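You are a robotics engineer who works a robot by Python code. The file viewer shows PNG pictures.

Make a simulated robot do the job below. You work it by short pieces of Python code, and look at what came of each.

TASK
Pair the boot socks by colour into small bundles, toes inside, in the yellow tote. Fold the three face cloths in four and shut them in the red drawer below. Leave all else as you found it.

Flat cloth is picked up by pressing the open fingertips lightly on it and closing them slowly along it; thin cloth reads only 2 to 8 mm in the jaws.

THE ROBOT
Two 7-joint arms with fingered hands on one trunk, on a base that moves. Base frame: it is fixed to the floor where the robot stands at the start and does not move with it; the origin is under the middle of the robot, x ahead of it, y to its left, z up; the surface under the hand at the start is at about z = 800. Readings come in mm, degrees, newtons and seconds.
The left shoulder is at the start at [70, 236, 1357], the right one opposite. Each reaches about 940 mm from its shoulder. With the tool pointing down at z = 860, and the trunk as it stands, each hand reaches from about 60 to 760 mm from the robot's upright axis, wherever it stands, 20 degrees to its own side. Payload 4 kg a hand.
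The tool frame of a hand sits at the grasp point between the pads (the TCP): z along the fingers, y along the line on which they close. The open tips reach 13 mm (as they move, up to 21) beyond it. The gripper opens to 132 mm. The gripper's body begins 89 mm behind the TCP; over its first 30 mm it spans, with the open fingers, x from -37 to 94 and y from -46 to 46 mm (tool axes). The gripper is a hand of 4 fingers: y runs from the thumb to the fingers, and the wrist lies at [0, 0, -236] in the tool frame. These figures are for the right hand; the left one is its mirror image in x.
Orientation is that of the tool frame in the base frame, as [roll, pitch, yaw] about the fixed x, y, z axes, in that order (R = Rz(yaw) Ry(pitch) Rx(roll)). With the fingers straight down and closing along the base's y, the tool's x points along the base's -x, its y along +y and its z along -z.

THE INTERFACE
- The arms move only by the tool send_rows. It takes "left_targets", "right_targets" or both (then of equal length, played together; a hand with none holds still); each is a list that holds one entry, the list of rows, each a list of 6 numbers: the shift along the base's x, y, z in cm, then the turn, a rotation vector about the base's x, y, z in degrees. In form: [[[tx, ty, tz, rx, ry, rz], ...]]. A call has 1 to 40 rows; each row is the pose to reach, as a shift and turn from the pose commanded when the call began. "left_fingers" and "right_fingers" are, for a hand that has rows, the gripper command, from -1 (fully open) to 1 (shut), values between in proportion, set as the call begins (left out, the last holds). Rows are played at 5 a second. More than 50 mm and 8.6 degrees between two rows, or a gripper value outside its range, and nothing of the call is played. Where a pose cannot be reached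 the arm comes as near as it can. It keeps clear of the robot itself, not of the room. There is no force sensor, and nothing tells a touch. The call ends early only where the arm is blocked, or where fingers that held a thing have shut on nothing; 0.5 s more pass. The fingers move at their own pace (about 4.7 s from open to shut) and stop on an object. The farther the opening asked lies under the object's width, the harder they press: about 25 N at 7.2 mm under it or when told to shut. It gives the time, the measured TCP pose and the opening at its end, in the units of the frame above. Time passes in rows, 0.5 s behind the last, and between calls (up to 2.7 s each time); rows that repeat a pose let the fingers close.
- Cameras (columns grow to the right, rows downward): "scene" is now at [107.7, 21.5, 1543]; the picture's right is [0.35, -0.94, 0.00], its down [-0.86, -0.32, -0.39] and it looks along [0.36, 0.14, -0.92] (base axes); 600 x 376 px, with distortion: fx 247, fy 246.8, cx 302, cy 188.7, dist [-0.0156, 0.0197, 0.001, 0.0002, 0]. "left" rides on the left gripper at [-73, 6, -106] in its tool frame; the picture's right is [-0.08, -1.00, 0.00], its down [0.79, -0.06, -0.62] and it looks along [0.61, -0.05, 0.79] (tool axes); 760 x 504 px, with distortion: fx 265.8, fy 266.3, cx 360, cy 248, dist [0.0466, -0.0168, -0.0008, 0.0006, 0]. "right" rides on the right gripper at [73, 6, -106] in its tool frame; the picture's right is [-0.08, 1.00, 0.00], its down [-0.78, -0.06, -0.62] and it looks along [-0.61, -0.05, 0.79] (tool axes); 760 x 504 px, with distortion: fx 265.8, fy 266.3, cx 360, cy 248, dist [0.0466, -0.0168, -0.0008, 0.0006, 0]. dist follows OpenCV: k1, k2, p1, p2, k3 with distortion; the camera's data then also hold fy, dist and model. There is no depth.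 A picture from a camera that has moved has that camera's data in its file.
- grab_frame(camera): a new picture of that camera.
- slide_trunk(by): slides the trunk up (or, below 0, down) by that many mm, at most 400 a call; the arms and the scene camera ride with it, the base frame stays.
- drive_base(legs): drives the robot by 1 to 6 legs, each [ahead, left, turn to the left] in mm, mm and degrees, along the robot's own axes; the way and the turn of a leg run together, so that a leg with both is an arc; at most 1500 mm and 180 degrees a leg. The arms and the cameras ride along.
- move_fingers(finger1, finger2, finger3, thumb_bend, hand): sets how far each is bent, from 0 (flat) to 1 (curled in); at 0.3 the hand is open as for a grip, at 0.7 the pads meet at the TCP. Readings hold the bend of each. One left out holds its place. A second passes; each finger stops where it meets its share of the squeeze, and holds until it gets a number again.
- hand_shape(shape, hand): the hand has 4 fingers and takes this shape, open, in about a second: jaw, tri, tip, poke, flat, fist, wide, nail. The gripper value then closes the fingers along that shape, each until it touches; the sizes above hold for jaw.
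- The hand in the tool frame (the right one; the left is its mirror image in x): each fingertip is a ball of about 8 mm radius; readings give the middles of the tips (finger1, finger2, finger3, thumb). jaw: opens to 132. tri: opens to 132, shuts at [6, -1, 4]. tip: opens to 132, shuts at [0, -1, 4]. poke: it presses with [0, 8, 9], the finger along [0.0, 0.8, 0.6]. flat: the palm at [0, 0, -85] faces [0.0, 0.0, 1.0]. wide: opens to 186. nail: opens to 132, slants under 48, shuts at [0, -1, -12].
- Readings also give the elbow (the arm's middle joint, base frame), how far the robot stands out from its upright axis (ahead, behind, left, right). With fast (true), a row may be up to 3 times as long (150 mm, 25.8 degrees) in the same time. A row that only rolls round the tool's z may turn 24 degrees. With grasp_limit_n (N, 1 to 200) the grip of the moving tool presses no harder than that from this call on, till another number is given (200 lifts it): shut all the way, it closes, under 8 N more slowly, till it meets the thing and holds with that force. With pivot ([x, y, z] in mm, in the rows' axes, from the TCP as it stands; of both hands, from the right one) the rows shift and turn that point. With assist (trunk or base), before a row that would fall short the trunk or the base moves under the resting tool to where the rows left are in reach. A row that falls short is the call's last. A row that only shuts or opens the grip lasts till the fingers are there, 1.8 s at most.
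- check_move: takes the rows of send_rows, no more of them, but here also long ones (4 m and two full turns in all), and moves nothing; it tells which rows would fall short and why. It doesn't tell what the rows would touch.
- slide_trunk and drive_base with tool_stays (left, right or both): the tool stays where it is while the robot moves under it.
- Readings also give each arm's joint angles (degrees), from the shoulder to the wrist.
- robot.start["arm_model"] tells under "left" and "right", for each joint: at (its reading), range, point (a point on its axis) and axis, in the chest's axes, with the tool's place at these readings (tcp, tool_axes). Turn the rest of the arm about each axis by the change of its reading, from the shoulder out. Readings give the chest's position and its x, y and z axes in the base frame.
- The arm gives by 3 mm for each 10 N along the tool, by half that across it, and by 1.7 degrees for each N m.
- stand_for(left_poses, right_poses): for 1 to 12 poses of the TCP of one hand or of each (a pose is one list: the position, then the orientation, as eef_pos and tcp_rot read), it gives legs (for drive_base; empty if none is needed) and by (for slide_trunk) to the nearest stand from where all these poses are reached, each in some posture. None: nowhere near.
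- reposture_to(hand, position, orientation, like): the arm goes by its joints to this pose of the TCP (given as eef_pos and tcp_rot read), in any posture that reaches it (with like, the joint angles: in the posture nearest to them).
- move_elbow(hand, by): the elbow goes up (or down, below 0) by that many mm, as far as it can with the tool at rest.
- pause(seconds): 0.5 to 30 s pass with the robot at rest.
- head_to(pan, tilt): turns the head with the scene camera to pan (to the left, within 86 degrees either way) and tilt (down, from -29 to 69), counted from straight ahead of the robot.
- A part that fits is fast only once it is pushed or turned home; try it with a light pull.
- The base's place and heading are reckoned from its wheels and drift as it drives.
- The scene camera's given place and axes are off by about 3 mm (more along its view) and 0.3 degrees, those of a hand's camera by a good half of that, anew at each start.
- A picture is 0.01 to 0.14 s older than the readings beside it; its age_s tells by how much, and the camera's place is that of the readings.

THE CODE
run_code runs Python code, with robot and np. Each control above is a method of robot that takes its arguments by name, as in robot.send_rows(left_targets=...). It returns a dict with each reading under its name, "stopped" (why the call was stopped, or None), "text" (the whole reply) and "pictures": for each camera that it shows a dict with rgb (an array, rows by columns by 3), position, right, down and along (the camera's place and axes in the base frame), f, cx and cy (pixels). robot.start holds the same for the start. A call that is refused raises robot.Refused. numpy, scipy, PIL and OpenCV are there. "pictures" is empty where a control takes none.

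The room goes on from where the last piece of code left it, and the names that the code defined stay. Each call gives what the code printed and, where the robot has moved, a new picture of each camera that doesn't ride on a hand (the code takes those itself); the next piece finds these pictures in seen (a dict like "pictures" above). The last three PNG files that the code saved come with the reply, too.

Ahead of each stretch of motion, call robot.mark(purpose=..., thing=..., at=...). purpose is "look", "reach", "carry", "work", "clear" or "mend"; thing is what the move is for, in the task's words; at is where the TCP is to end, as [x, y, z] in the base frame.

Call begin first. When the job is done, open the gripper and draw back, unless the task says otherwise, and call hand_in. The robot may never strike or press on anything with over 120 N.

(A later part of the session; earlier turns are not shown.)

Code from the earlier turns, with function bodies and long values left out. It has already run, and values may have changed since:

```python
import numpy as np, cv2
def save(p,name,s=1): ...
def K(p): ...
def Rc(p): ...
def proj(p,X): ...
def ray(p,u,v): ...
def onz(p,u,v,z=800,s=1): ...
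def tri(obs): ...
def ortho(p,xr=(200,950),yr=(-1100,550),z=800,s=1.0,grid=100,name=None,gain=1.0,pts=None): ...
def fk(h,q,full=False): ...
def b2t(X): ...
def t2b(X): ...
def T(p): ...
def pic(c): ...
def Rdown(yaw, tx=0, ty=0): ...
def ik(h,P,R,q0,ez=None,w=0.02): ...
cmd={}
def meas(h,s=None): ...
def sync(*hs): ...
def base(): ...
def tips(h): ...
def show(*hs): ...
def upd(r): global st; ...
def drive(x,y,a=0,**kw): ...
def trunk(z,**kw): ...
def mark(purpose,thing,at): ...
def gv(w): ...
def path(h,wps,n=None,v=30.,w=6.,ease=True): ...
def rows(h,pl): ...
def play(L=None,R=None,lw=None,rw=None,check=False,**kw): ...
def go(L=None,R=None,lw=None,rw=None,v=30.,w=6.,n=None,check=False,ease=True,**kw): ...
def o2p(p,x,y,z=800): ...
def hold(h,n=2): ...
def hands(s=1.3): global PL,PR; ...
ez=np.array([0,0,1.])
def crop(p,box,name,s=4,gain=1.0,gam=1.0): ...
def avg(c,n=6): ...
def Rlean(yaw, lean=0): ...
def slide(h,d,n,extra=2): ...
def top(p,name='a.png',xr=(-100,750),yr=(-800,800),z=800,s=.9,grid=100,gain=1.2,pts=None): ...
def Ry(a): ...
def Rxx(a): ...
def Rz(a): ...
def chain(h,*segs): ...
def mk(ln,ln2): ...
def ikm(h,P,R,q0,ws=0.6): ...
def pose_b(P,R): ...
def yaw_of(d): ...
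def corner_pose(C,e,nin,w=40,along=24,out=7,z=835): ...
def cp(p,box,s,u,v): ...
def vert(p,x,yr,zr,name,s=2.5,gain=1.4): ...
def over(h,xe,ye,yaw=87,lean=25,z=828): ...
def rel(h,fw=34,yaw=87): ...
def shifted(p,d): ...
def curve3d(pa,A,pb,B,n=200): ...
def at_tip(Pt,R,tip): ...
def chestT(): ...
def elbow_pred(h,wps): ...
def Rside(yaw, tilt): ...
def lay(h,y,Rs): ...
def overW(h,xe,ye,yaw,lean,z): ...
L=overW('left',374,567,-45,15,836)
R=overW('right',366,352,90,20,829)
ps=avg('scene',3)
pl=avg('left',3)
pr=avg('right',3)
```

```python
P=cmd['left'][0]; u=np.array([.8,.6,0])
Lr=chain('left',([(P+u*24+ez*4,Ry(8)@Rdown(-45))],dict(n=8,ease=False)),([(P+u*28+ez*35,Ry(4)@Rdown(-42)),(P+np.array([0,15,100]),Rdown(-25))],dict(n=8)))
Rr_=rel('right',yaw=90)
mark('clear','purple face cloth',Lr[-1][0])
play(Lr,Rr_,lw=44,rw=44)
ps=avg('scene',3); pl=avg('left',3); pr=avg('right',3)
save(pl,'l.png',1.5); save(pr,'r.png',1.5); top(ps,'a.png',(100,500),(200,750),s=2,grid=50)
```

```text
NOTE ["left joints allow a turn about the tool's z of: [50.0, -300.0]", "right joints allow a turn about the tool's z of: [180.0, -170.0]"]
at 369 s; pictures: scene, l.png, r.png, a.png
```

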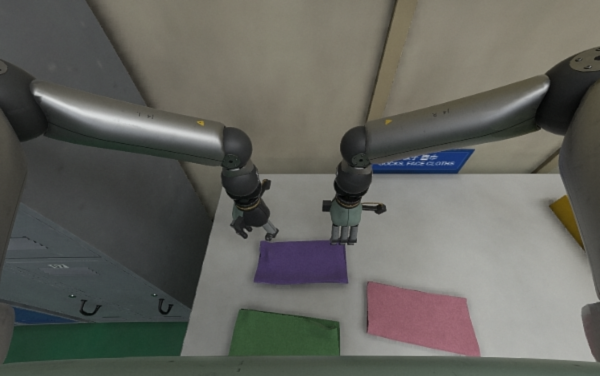

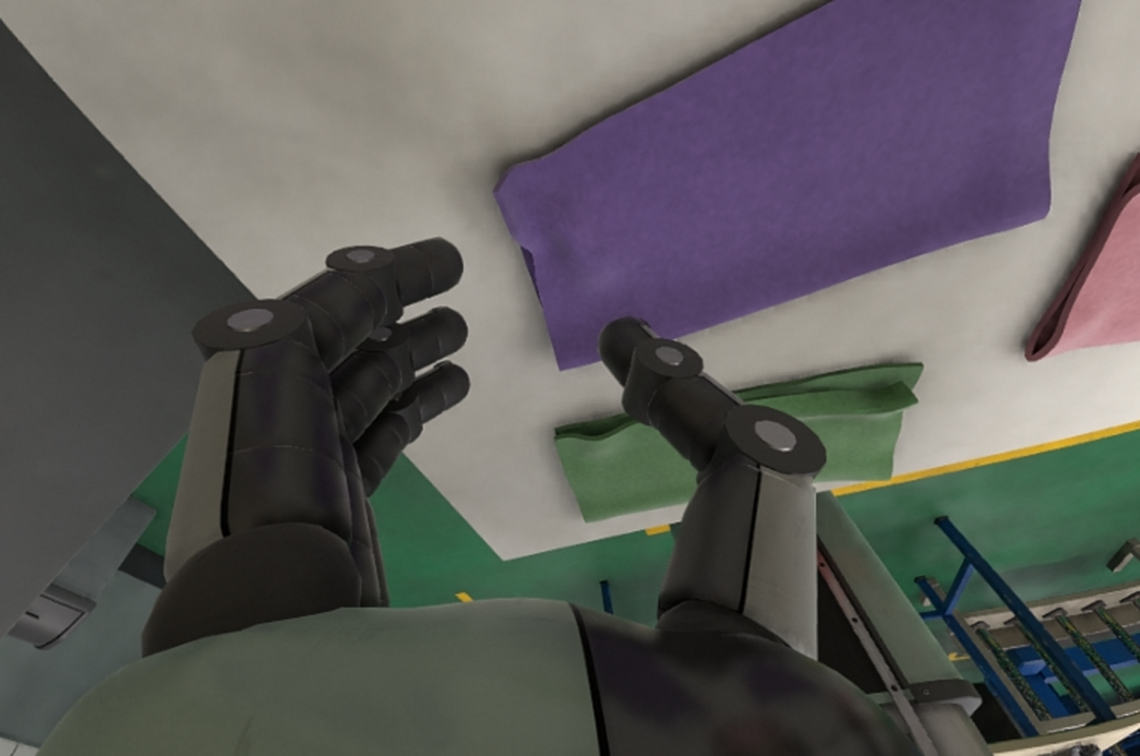

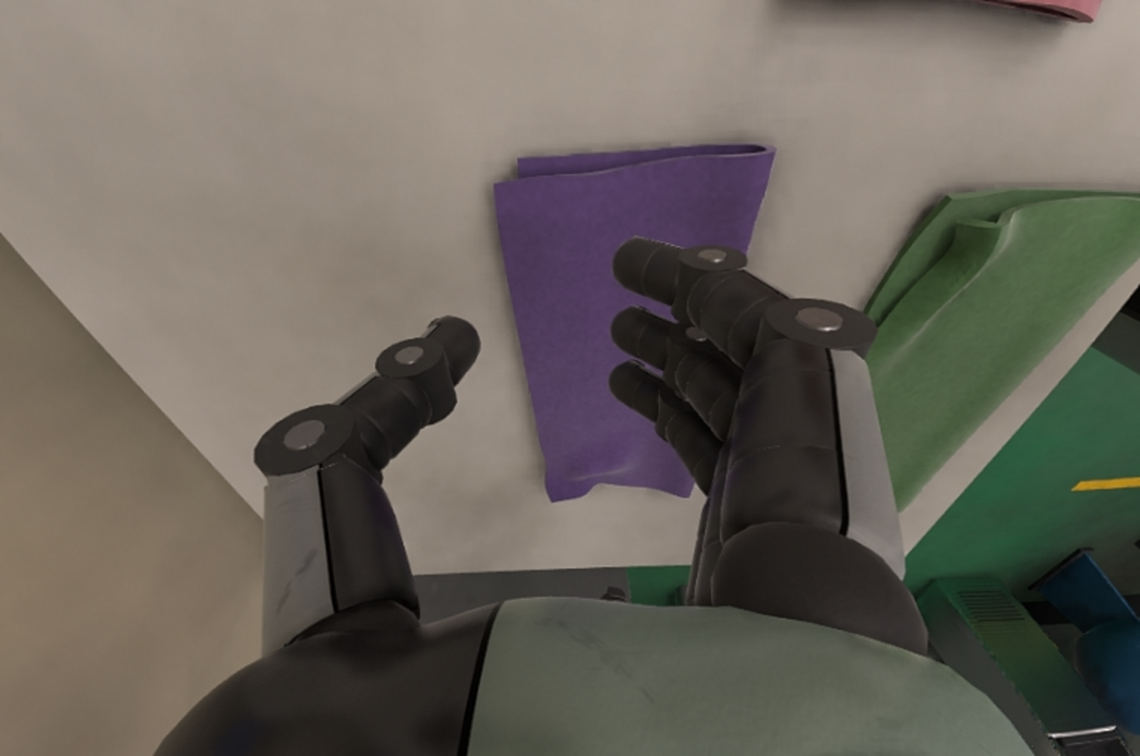

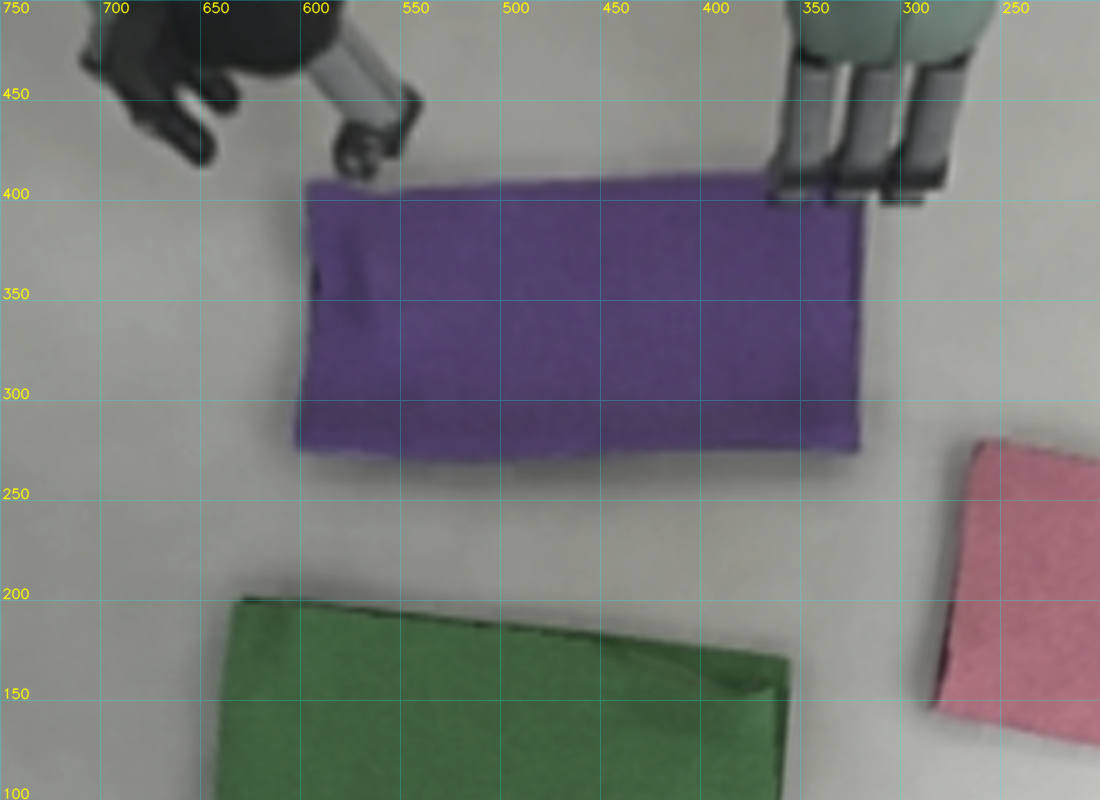

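```python
print('purple L end',onz(pl,493,190,804,1.5),onz(pl,561,370,810,1.5),onz(pl,530,280,804,1.5))
print('purple R end',onz(pr,518,159,804,1.5),onz(pr,495,184,808,1.5),onz(pr,775,150,812,1.5))
top(ps,'a.png',(50,450),(-50,650),z=806,s=1.8,grid=50)
def foldpath(P,u,yaw,D,lean=20,zend=838,apex=125):
    # carry a pinched end over by D along u
    fr=[(.03,.25,0),(.18,.7,0),(.42,1,0),(.68,.8,.4),(.9,.38,.8)]
    W=[(P+u*D*f+ez*apex*h,Rlean(yaw,lean*l)) for f,h,l in fr]
    Q=P+u*D; Q[2]=zend
    return W+[(Q,Rlean(yaw,lean))]
P=np.array([338,560,816.]); W=foldpath(P,np.array([0,-1.,0]),0,205,lean=15)
print(go([(P+ez*30,Rdown(0)),(P,Rdown(0))]+W,v=35,check=True))
elbow_pred('left',[cmd['left'],(P,Rdown(0))]+W)
```

```text
purple L end [396.6 601.2 804. ] [267.7 604.7 810. ] [339.6 601.4 804. ]
purple R end [389.2 318.5 804. ] [402.3 328.4 808. ] [263.  324.2 812. ]
left hand would fall short: row 13, 14, 15, 16, 17, 18 (row 13: the arm would meet the other arm; short by 16.0 mm and 2.0 degrees; no clear posture reaches the last pose from here; it does with the base 71.0 mm ahead and -71.0 to the left; it does with the tool turned by [-3.0, -14.0, -4.0] degrees about the base axes; with assist the robot looks for a place from which the rows are in reach)
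False
left [374. 582. 936.] [ 100.   25. -123.  109.  -60.   -0. -124.] 0.0 [ 305.  817. 1391.]
left [338. 560. 816.] [  82.   21. -122.  101.  -57.  -14. -103.] 0.0 [ 310.  793. 1286.]
left [338. 554. 847.] [  86.   21. -121.  105.  -59.  -12. -100.] 0.0 [ 313.  793. 1308.]
left [338. 523. 904.] [  95.   16. -122.  109.  -59.   -5.  -91.] 0.0 [ 324.  764. 1363.]
left [338. 474. 941.] [ 101.    9. -121.  108.  -59.    1.  -84.] 0.0 [ 328.  717. 1399.]
left [338. 421. 916.] [  98.   -6. -122.   95.  -62.    6.  -81.] 0.0 [ 325.  627. 1380.]
left [338. 376. 864.] [  87.  -20. -124.   74.  -69.    7.  -86.] 0.0 [ 302.  550. 1318.]
left [338. 355. 838.] [  72.  -23. -111.   54.  -84.   -9. -100.] 0.5 [ 274.  529. 1244.]
at 369 s; pictures: scene, a.png
```

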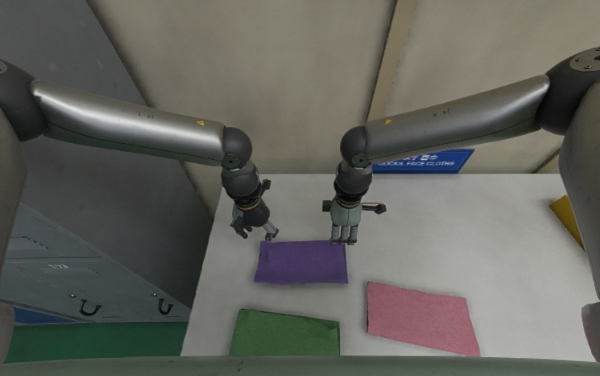

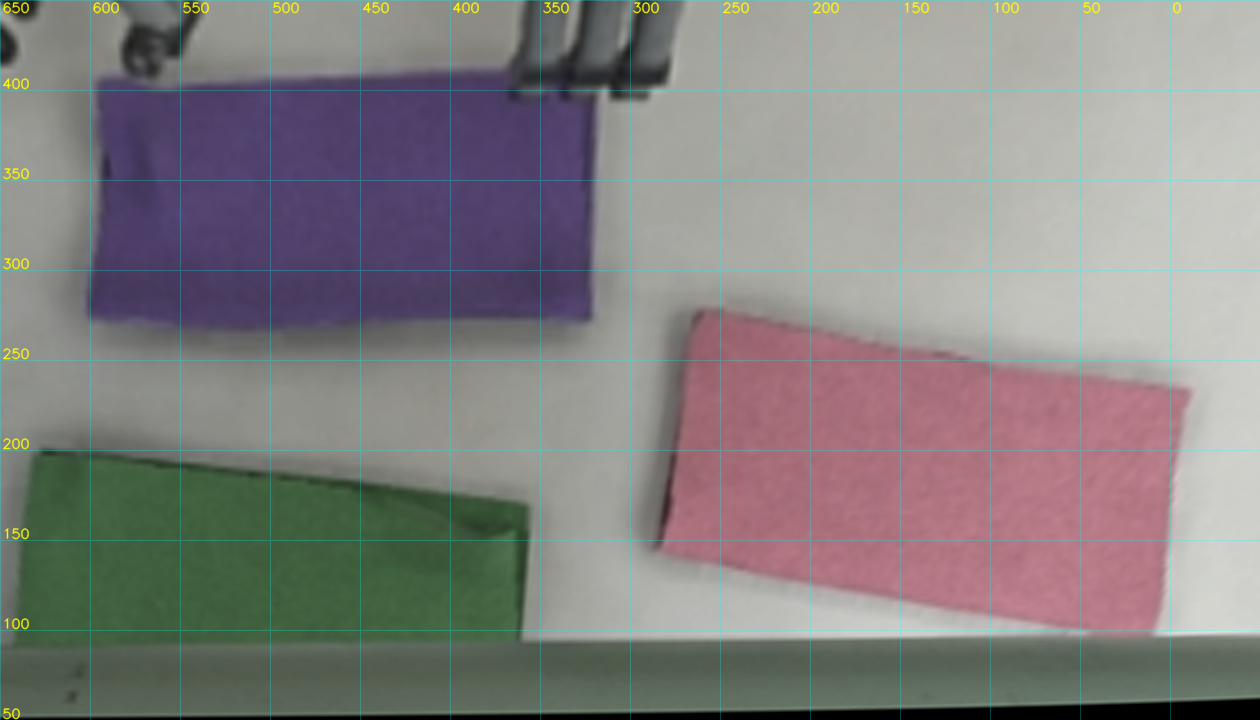

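```python
mark('reach','purple face cloth',(230,480,936))
drive(-228,345,0)
show()
ps=avg('scene',4); pl=avg('left',3); pr=avg('right',3)
save(pl,'l.png',1.5); save(pr,'r.png',1.5); top(ps,'a.png',(0,450),(-50,700),z=806,s=1.7,grid=50)
```

```text
left [225.7 470.5 937.3] err [0. 0. 0.] 0.0 w 44.4 bend [0.57, 0.57, 0.57, 0.57] q [99, 26, -121, 110, -62, -1, -125]
    tips [[-23.0, 29.8, 5.5], [-0.4, 30.1, 5.2], [23.1, 30.2, 5.0], [-0.3, -31.6, 3.3]] low [923.7 924.  924.2 926.1]
right [231.8 239.7 929.5] err [0. 0. 0.] 0.0 w 43.0 bend [0.57, 0.57, 0.57, 0.57] q [99, 22, -123, 107, -60, 0, -7]
    tips [[22.8, 29.9, 5.0], [0.5, 29.4, 4.8], [-23.6, 30.1, 6.2], [0.3, -32.2, 3.9]] low [916.4 916.6 915.2 917.7]
t 371.4 base [-234.1  345.5    0.3] chest z 1350.4
at 371 s; pictures: scene, l.png, r.png, a.png
```

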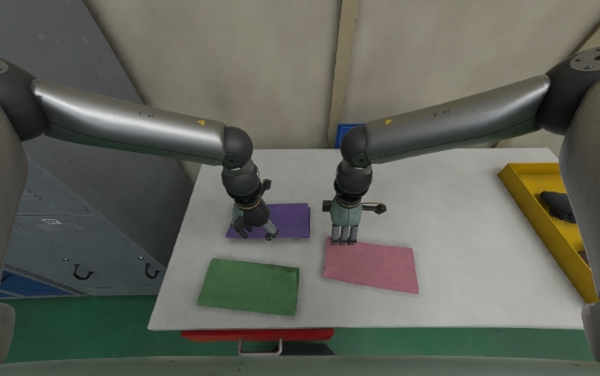

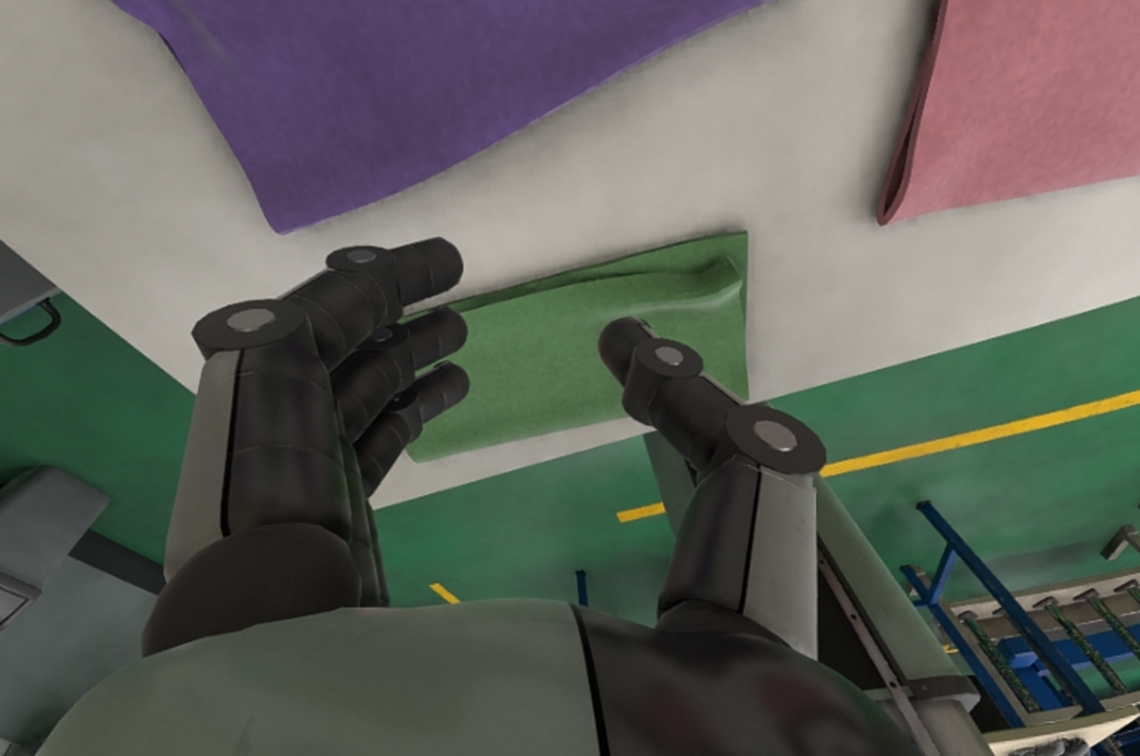

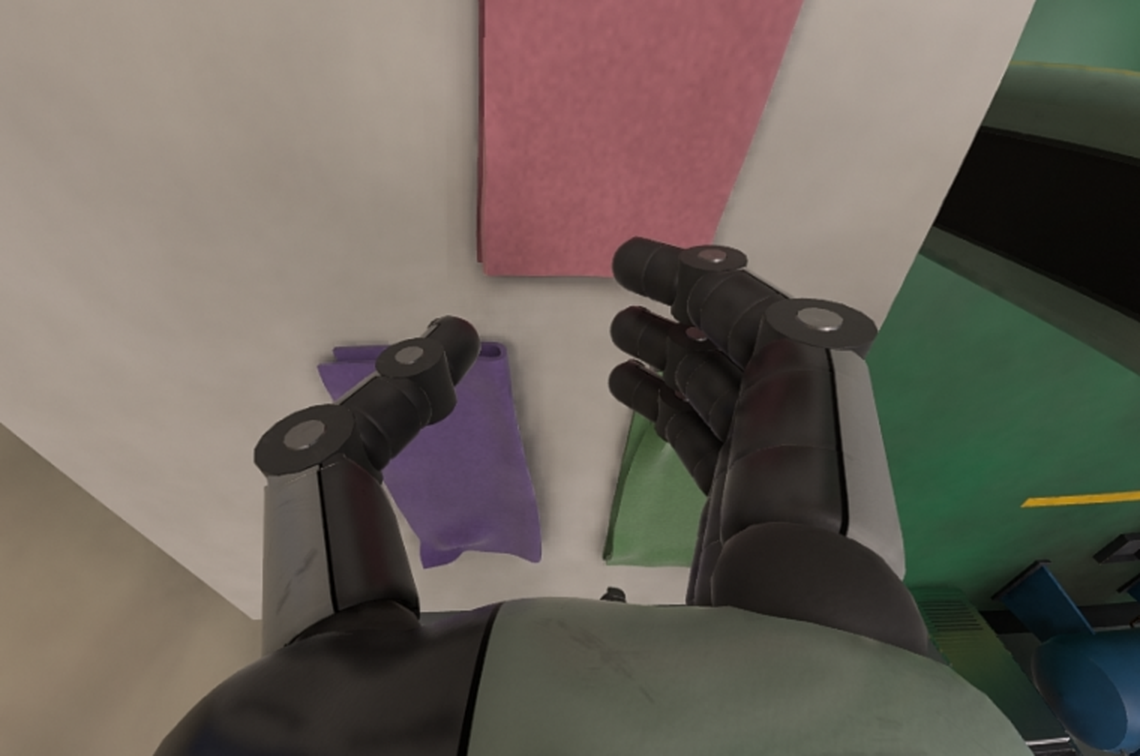

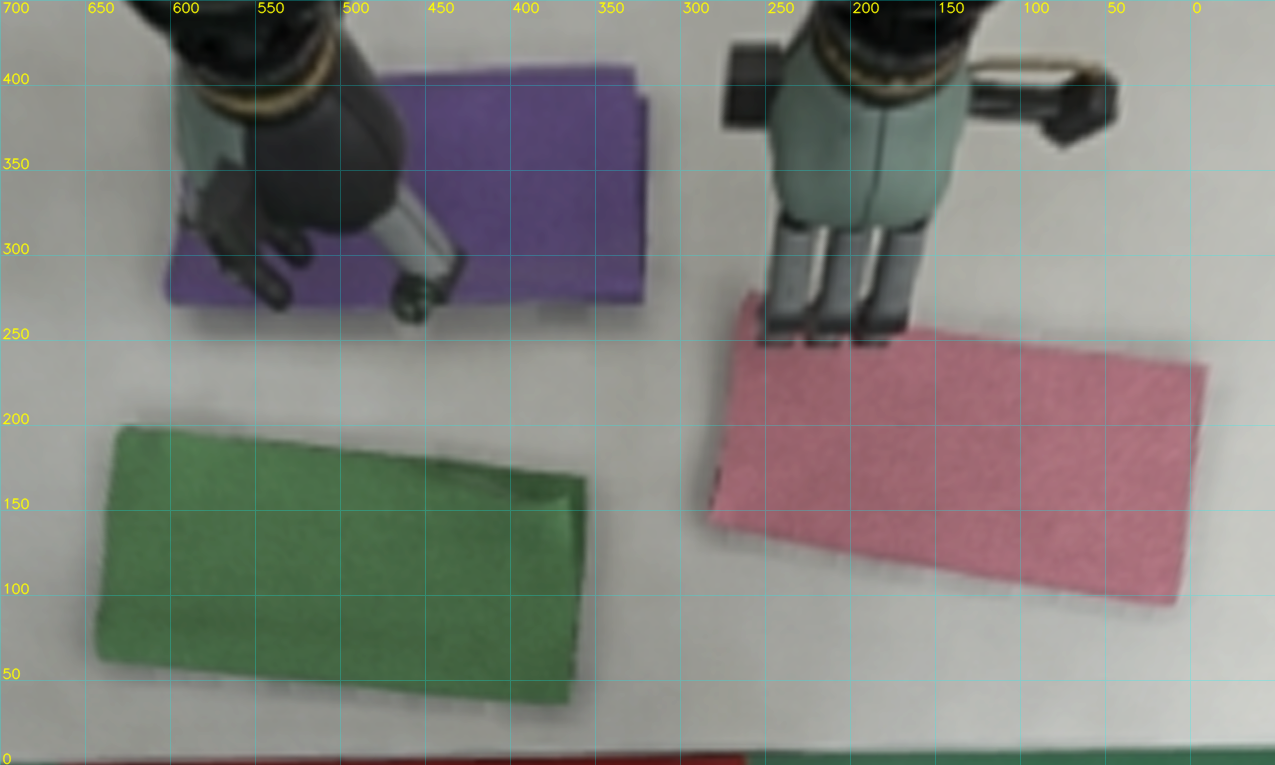

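```python
Pg,Rg,ng=corner_pose((128,636.5),(.995,-.095),(-.095,-.995),w=44,along=0,out=7,z=846)
Pp,Rp,npk=corner_pose((162,0),(.991,-.134),(.134,.991),w=44,along=0,out=7,z=843)
yg=yaw_of(-ng); yp=yaw_of(-npk); print(yg,yp)
L=[(Pg+ez*45-ng*-10,Rlean(yg,-3)),(Pg,Rlean(yg,-5))]; R=[(Pp+ez*45+npk*10,Rlean(yp-10,-3)),(Pp,Rlean(yp,-5))]
if go(L,R,w=7,check=True):
    mark('reach','green face cloth',Pg)
    go(L,R,w=7,lw=44,rw=44)
    show()
pl=avg('left',3); pr=avg('right',3)
save(pl,'l.png',1.5); save(pr,'r.png',1.5)
```

```text
-5.453918888591257 172.29934460500036
every row is in reach
NOTE ["left joints allow a turn about the tool's z of: [40.0, -310.0]", "right joints allow a turn about the tool's z of: [300.0, -50.0]"]
left [126.3 614.8 845.4] err [ 0.5  1.2 -0.6] 0.2 w 44.4 bend [0.57, 0.57, 0.57, 0.57] q [84, 58, -124, 120, -52, -18, -131]
    tips [[-23.0, 29.8, 5.5], [-0.4, 30.1, 5.2], [23.1, 30.2, 5.0], [-0.3, -31.6, 3.3]] low [829.2 829.5 829.8 836.9]
right [165.5  22.3 842.6] err [ 0.4 -0.5 -0.4] 0.2 w 43.0 bend [0.57, 0.57, 0.57, 0.57] q [86, 63, -125, 112, -50, -12, -128]
    tips [[22.8, 29.9, 5.0], [0.5, 29.4, 4.8], [-23.6, 30.1, 6.2], [0.3, -32.2, 3.9]] low [826.9 827.2 825.7 833.6]
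t 374.9 base [-234.1  345.6    0.3] chest z 1350.4
at 375 s; pictures: scene, l.png, r.png
```

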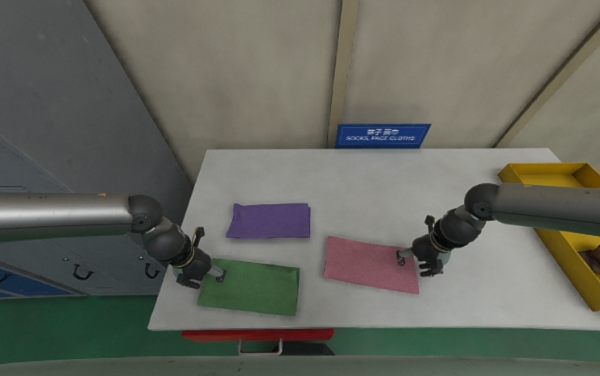

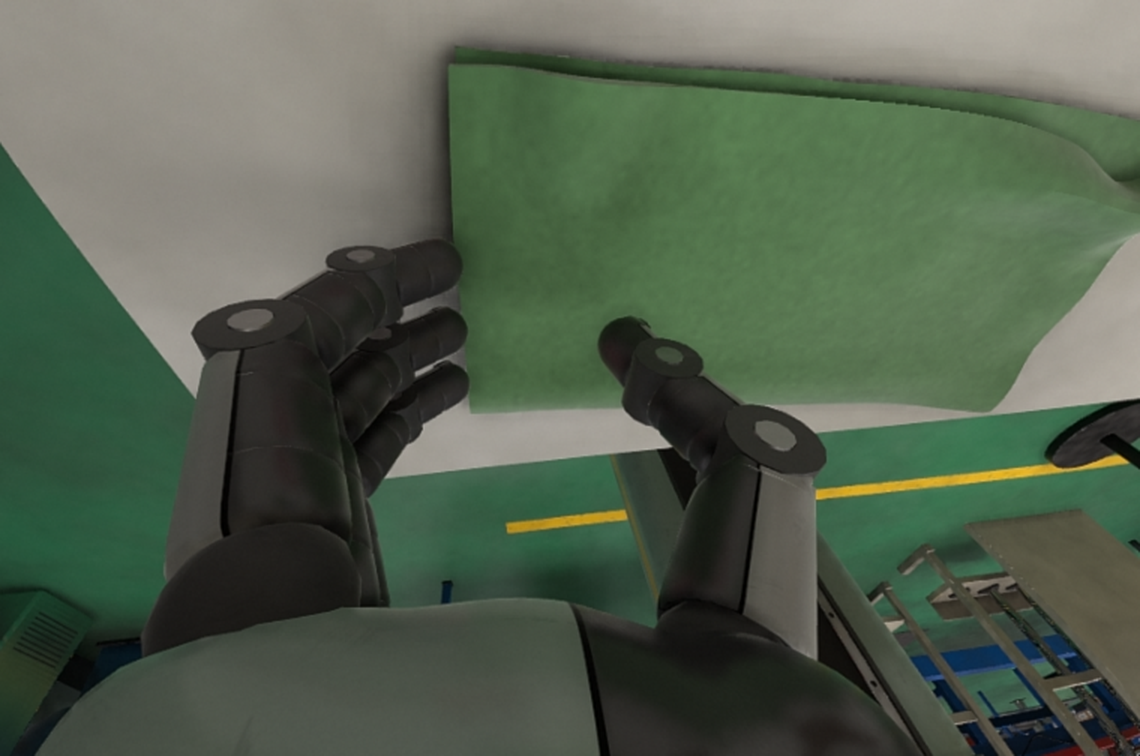

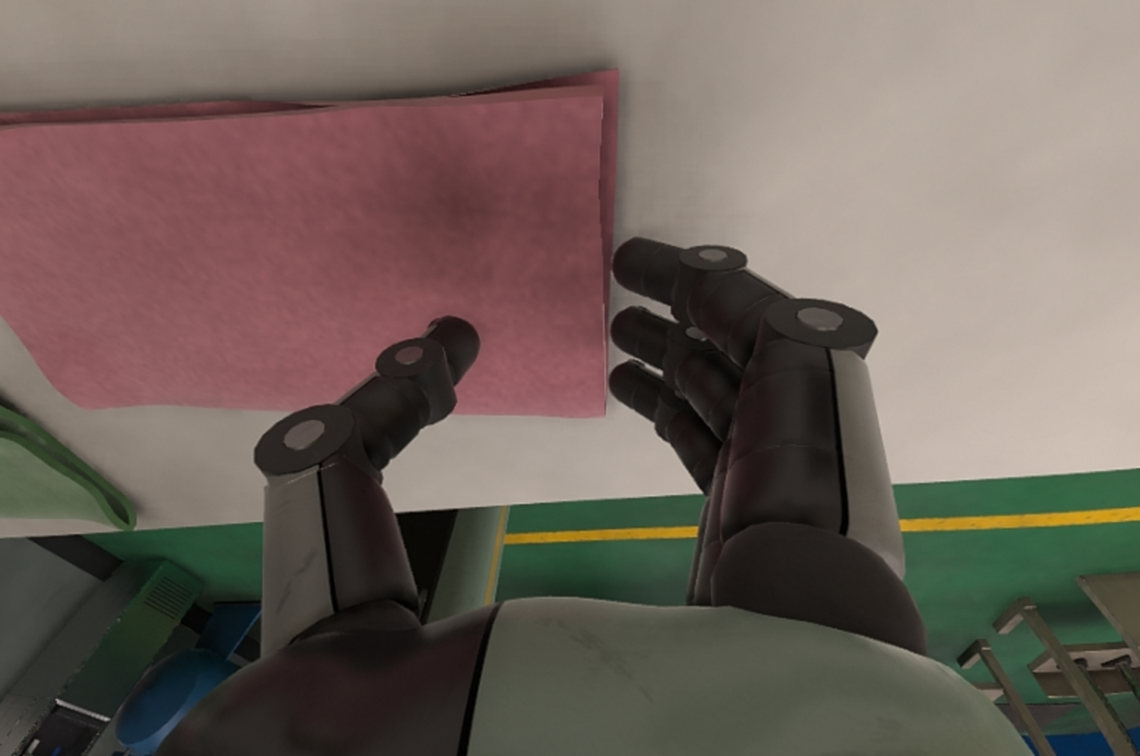

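```python
print('green',onz(pl,455,47,804,1.5),onz(pl,448,65,808,1.5),onz(pl,455,230,808,1.5),onz(pl,470,412,811,1.5),onz(pl,993,412,811,1.5))
print(tips('left'))
print('pink',onz(pr,618,70,804,1.5),onz(pr,603,95,808,1.5),onz(pr,613,230,804,1.5),onz(pr,605,416,811,1.5),onz(pr,85,409,811,1.5))
print(tips('right'))
```

```text
green [201.4 633.2 804. ] [197.7 635.4 808. ] [153.  640.4 808. ] [ 67.9 645.9 811. ] [ 40.4 365.2 811. ]
[[151.9 641.7 837.2]
 [129.5 644.2 837.5]
 [106.1 646.5 837.8]
 [123.6 583.2 844.9]]
pink [228.8 -11.1 804. ] [224.3  -6.3 808. ] [184.8  -5.4 804. ] [100.9   7.2 811. ] [141.  282.3 811. ]
[[184.1  -9.8 834.9]
 [162.1  -6.3 835.2]
 [138.1  -3.6 833.7]
 [170.2  54.4 841.6]]
at 375 s; pictures: none, as the robot has not moved
```

```python
PL=cmd['left'][0]+np.array([4,6,0]); PL[2]=818
PR=cmd['right'][0]+np.array([2,-4,0]); PR[2]=817
go([PL+ez*12,PL],[PR+ez*12,PR],n=4)
pl=avg('left',2); save(pl,'a.png',1.5); show()
play(slide('left',ng*14-ez*2.5,7,3),lw=0,grasp_limit_n=12)
pl=avg('left',4); save(pl,'l.png',1.5); show()
ps=avg('scene',4); crop(ps,(160,220,320,330),'s.png',6,1.5)
```

```text
NOTE ["left joints allow a turn about the tool's z of: [40.0, -310.0]", "right joints allow a turn about the tool's z of: [310.0, -40.0]"]
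left [130.2 620.  818.3] err [0.4 0.4 0.3] 0.2 w 44.4 bend [0.57, 0.57, 0.57, 0.57] q [80, 57, -124, 115, -49, -18, -135]
    tips [[-23.0, 29.8, 5.5], [-0.4, 30.1, 5.2], [23.1, 30.2, 5.0], [-0.3, -31.6, 3.3]] low [802.1 802.4 802.7 809.8]
right [166.7  18.9 817.4] err [-0.3  0.1  0.4] 0.3 w 43.0 bend [0.57, 0.57, 0.57, 0.57] q [83, 61, -125, 108, -47, -12, -130]
    tips [[22.8, 29.9, 5.0], [0.5, 29.4, 4.8], [-23.6, 30.1, 6.2], [0.3, -32.2, 3.9]] low [801.7 802.  800.5 808.4]
t 376.6 base [-234.1  345.6    0.3] chest z 1350.5
NOTE ["left joints allow a turn about the tool's z of: [40.0, -310.0]"]
left [129.6 606.5 817.7] err [1.1 0.8 2.2] 0.3 w 9.4 bend [0.7, 0.69, 0.7, 0.63] q [80, 55, -123, 115, -49, -19, -133]
    tips [[-22.3, 8.3, 6.1], [1.3, 9.5, 5.6], [22.5, 6.6, 6.9], [-0.4, -19.5, 2.2]] low [802.8 803.2 802.3 809.3]
right [166.7  19.1 817.3] err [-0.4  0.3  0.3] 0.3 w 42.7 bend [0.57, 0.57, 0.57, 0.57] q [83, 61, -125, 108, -47, -12, -130]
    tips [[22.8, 29.9, 5.0], [0.5, 29.4, 4.8], [-23.6, 30.1, 6.2], [-0.5, -31.0, 4.3]] low [801.6 801.9 800.4 807.8]
t 379.1 base [-234.1  345.6    0.3] chest z 1350.4
at 380 s; pictures: scene, a.png, l.png, s.png
```

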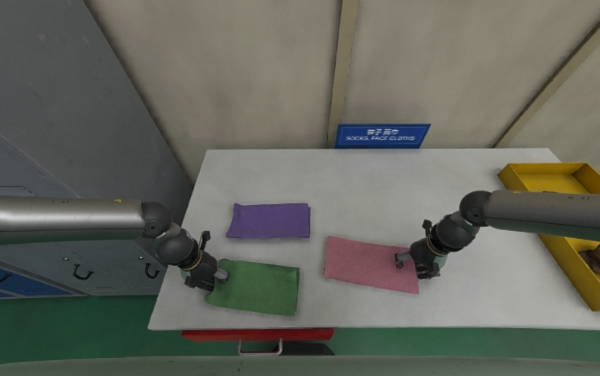

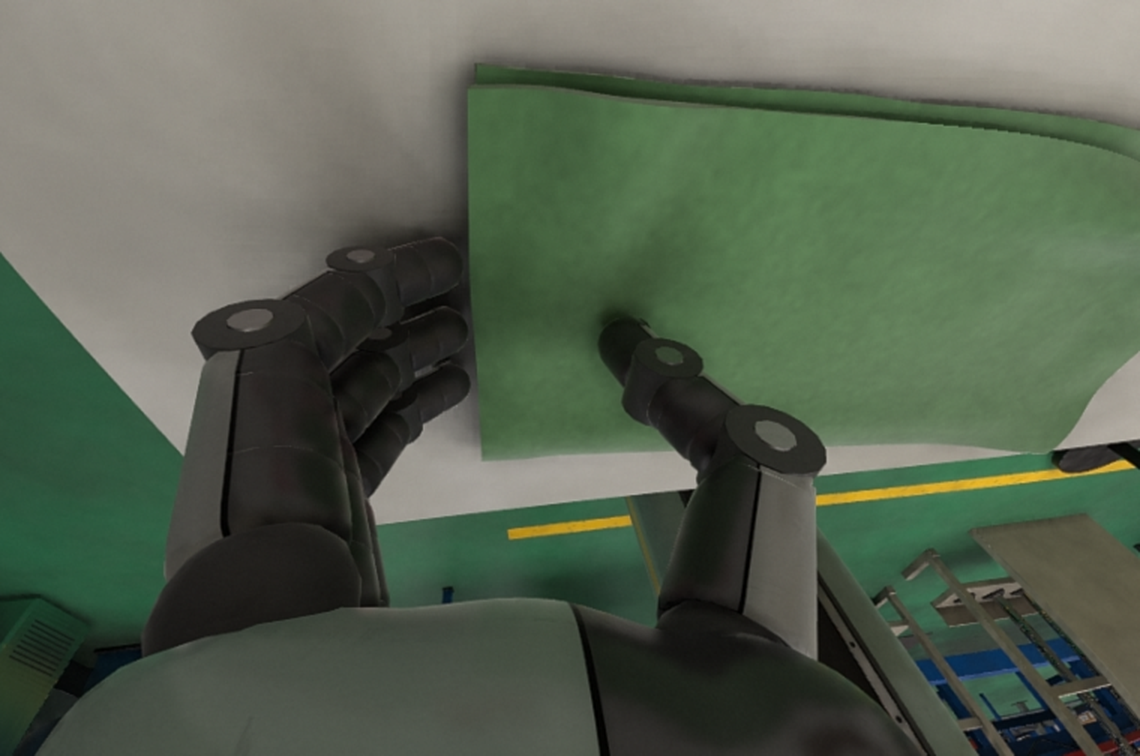

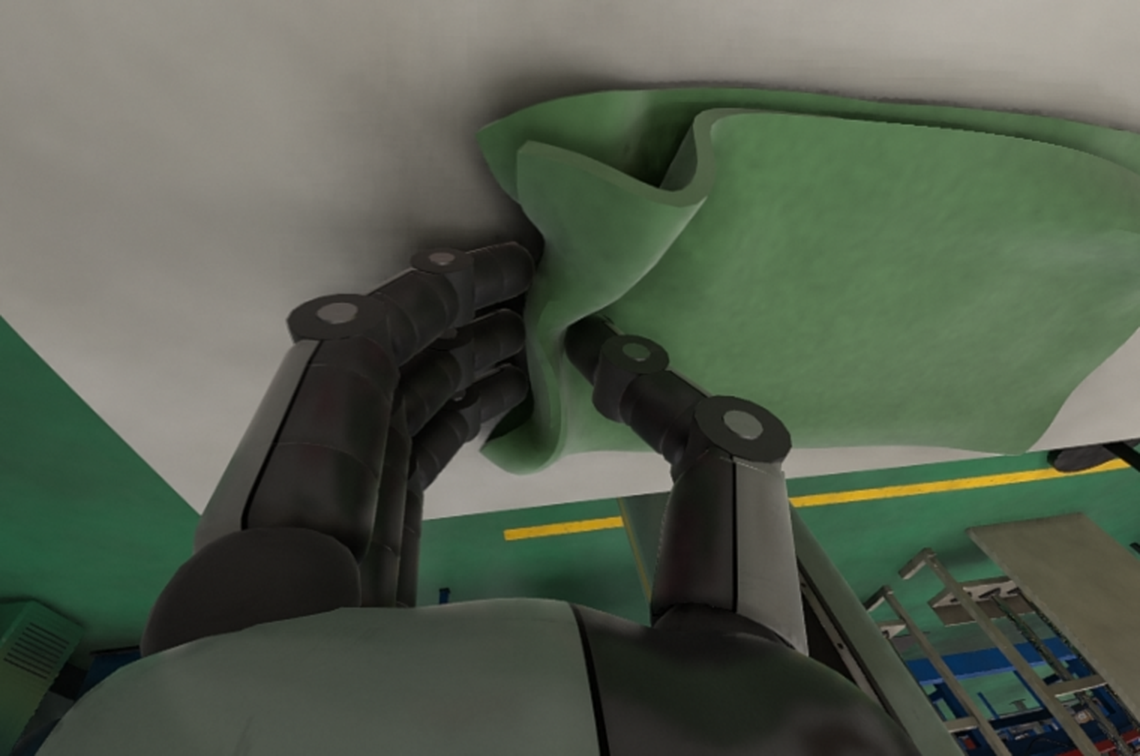

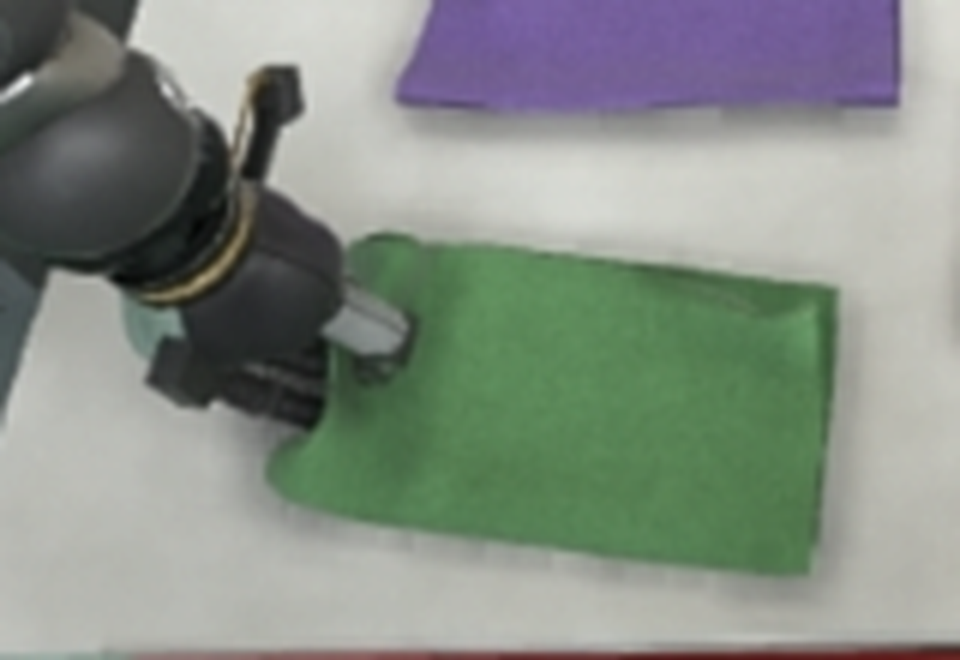

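```python
PG0=cmd['left'][0].copy()
mark('work','green face cloth',PG0+ng*205+ez*22)
go([(PG0+ng*2+ez*18,Rlean(yg,-5)),(PG0+ng*18+ez*58,Rlean(yg,-3))],v=16,ease=False)
pl=avg('left',4); save(pl,'l.png',1.5); show()
ps=avg('scene',4); crop(ps,(160,220,320,330),'s.png',6,1.5); crop(pl,(250,40,520,360),'a.png',3.5,1.6)
```

```text
NOTE ["left joints allow a turn about the tool's z of: [50.0, -290.0]"]
left [127.7 588.6 873.1] err [ 1.   0.9 -0.4] 0.1 w 5.2 bend [0.72, 0.7, 0.72, 0.64] q [87, 54, -122, 124, -58, -18, -121]
    tips [[-23.0, 2.1, 4.1], [-0.5, 8.1, 7.3], [23.1, 2.2, 4.6], [0.2, -19.8, 3.2]] low [860.9 857.4 860.4 862.9]
right [166.9  18.8 817.2] err [-0.2  0.   0.2] 0.2 w 45.1 bend [0.57, 0.57, 0.57, 0.56] q [83, 61, -125, 108, -47, -12, -130]
    tips [[22.8, 29.9, 5.0], [0.5, 29.4, 4.8], [-23.6, 30.1, 6.2], [-0.3, -30.8, 3.1]] low [801.5 801.8 800.3 808.9]
t 380.9 base [-234.1  345.5    0.3] chest z 1350.4
at 381 s; pictures: scene, l.png, s.png, a.png
```

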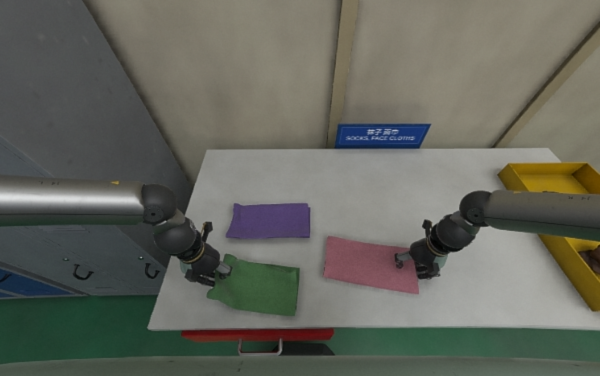

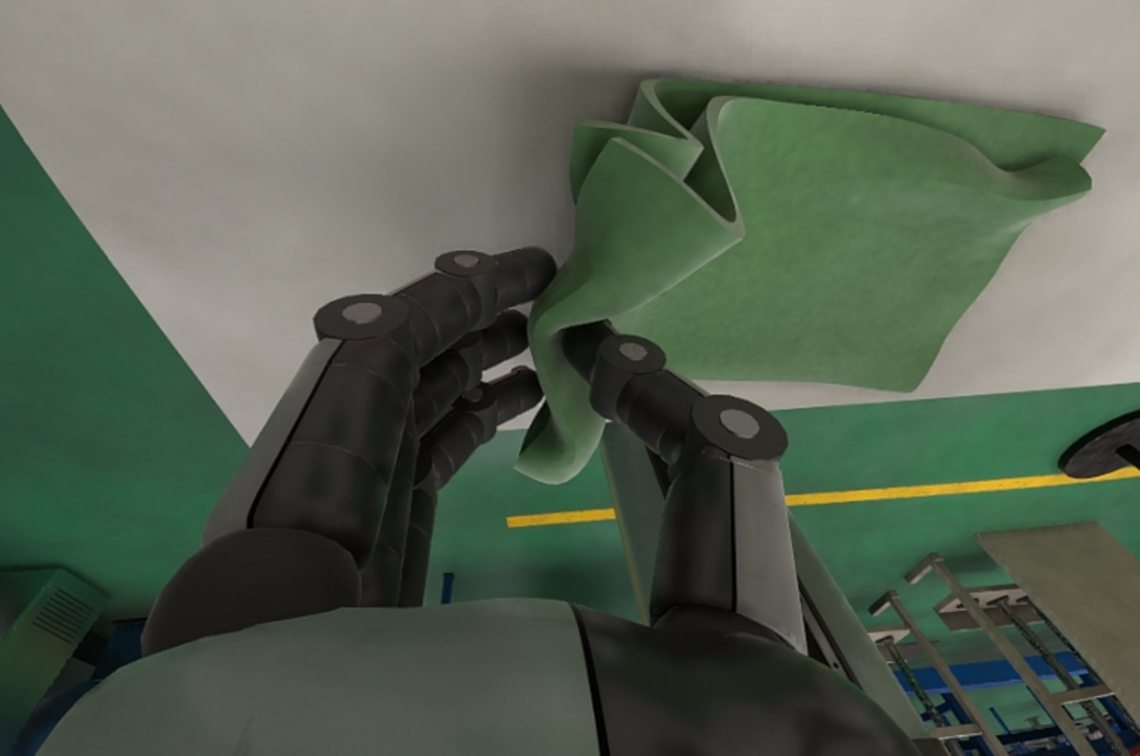

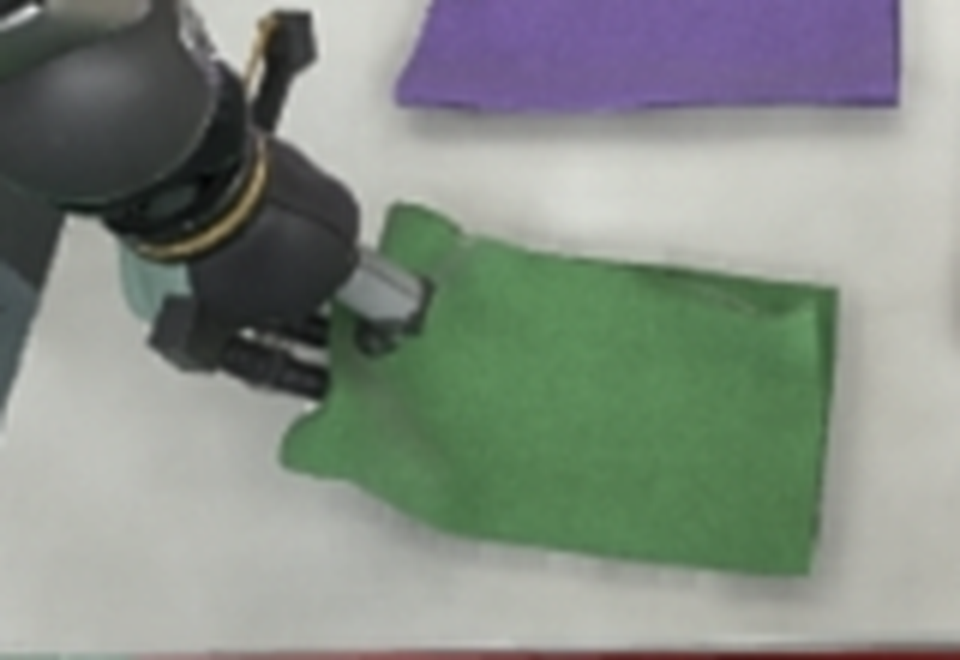

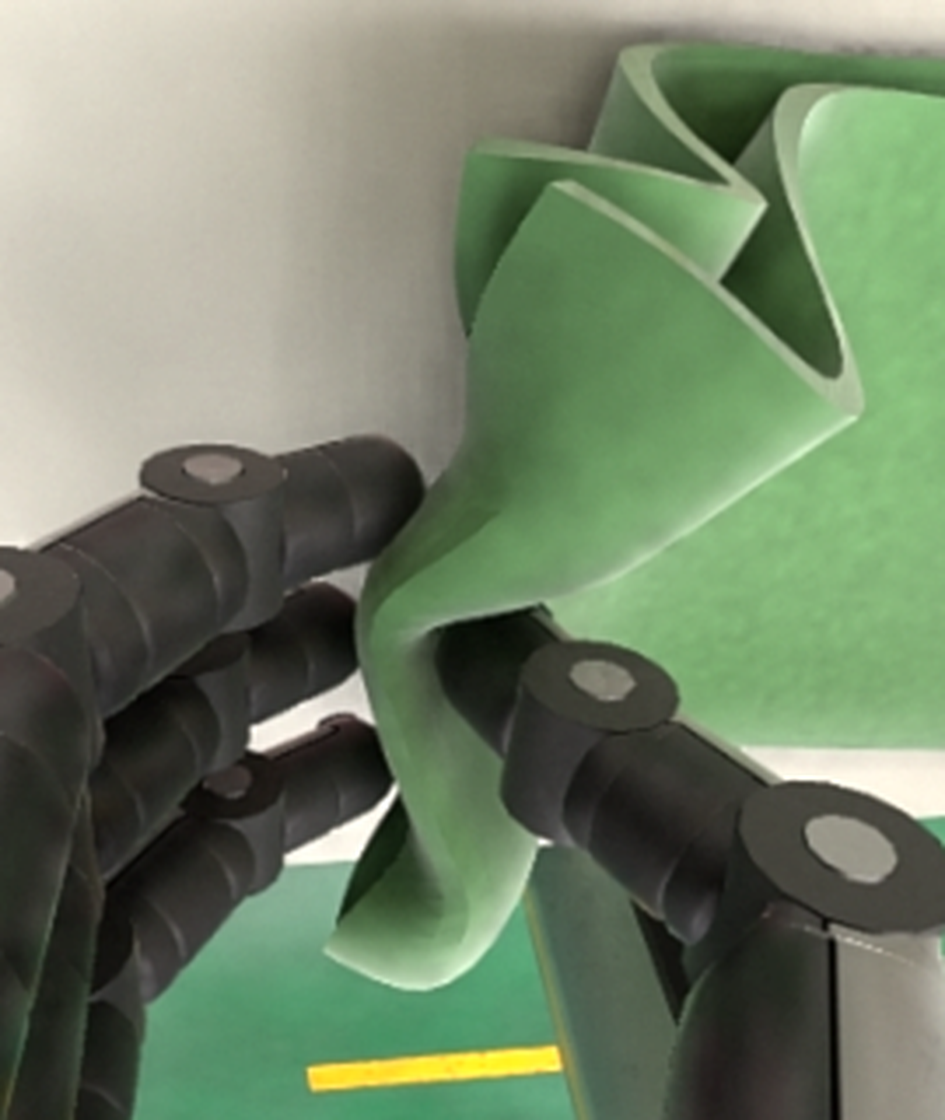

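```python
far=np.array([107,361,0.]); PE=far-ng*56; PE[2]=839
P0=cmd['left'][0]; d=PE-P0; d[2]=0
W=[(np.r_[(P0+d*f)[:2],z],Rlean(yg,l)) for f,z,l in [(.22,908,0),(.5,914,6),(.8,880,14),(1,839,20)]]
if go(W,v=22,check=True):
    mark('work','green face cloth',PE)
    go(W,v=22)
pl=avg('left',4); save(pl,'l.png',1.5); show()
ps=avg('scene',4); top(ps,'a.png',(0,250),(280,680),z=810,s=2.6,grid=50); pr=avg('right',4); save(pr,'r.png',1.5)
```

```text
every row is in reach
NOTE ["left joints allow a turn about the tool's z of: [100.0, -250.0]"]
left [112.8 416.2 838.2] err [ 0.5 -0.6 -0.8] 0.1 w 5.2 bend [0.72, 0.69, 0.72, 0.64] q [84, -4, -126, 102, -76, -10, -77]
    tips [[-23.0, 2.1, 4.1], [0.0, 9.5, 6.6], [23.1, 2.2, 4.6], [-0.2, -17.9, 3.1]] low [827.1 827.2 826.6 821.2]
right [166.8  18.6 817.1] err [-0.3 -0.2  0.1] 0.3 w 43.0 bend [0.57, 0.57, 0.57, 0.57] q [83, 61, -125, 109, -47, -12, -130]
    tips [[22.8, 29.9, 5.0], [0.5, 29.4, 4.8], [-23.6, 30.1, 6.2], [0.1, -31.5, 4.5]] low [801.4 801.7 800.2 807.5]
t 384.2 base [-234.1  345.6    0.3] chest z 1349.6
at 384 s; pictures: scene, l.png, a.png, r.png
```

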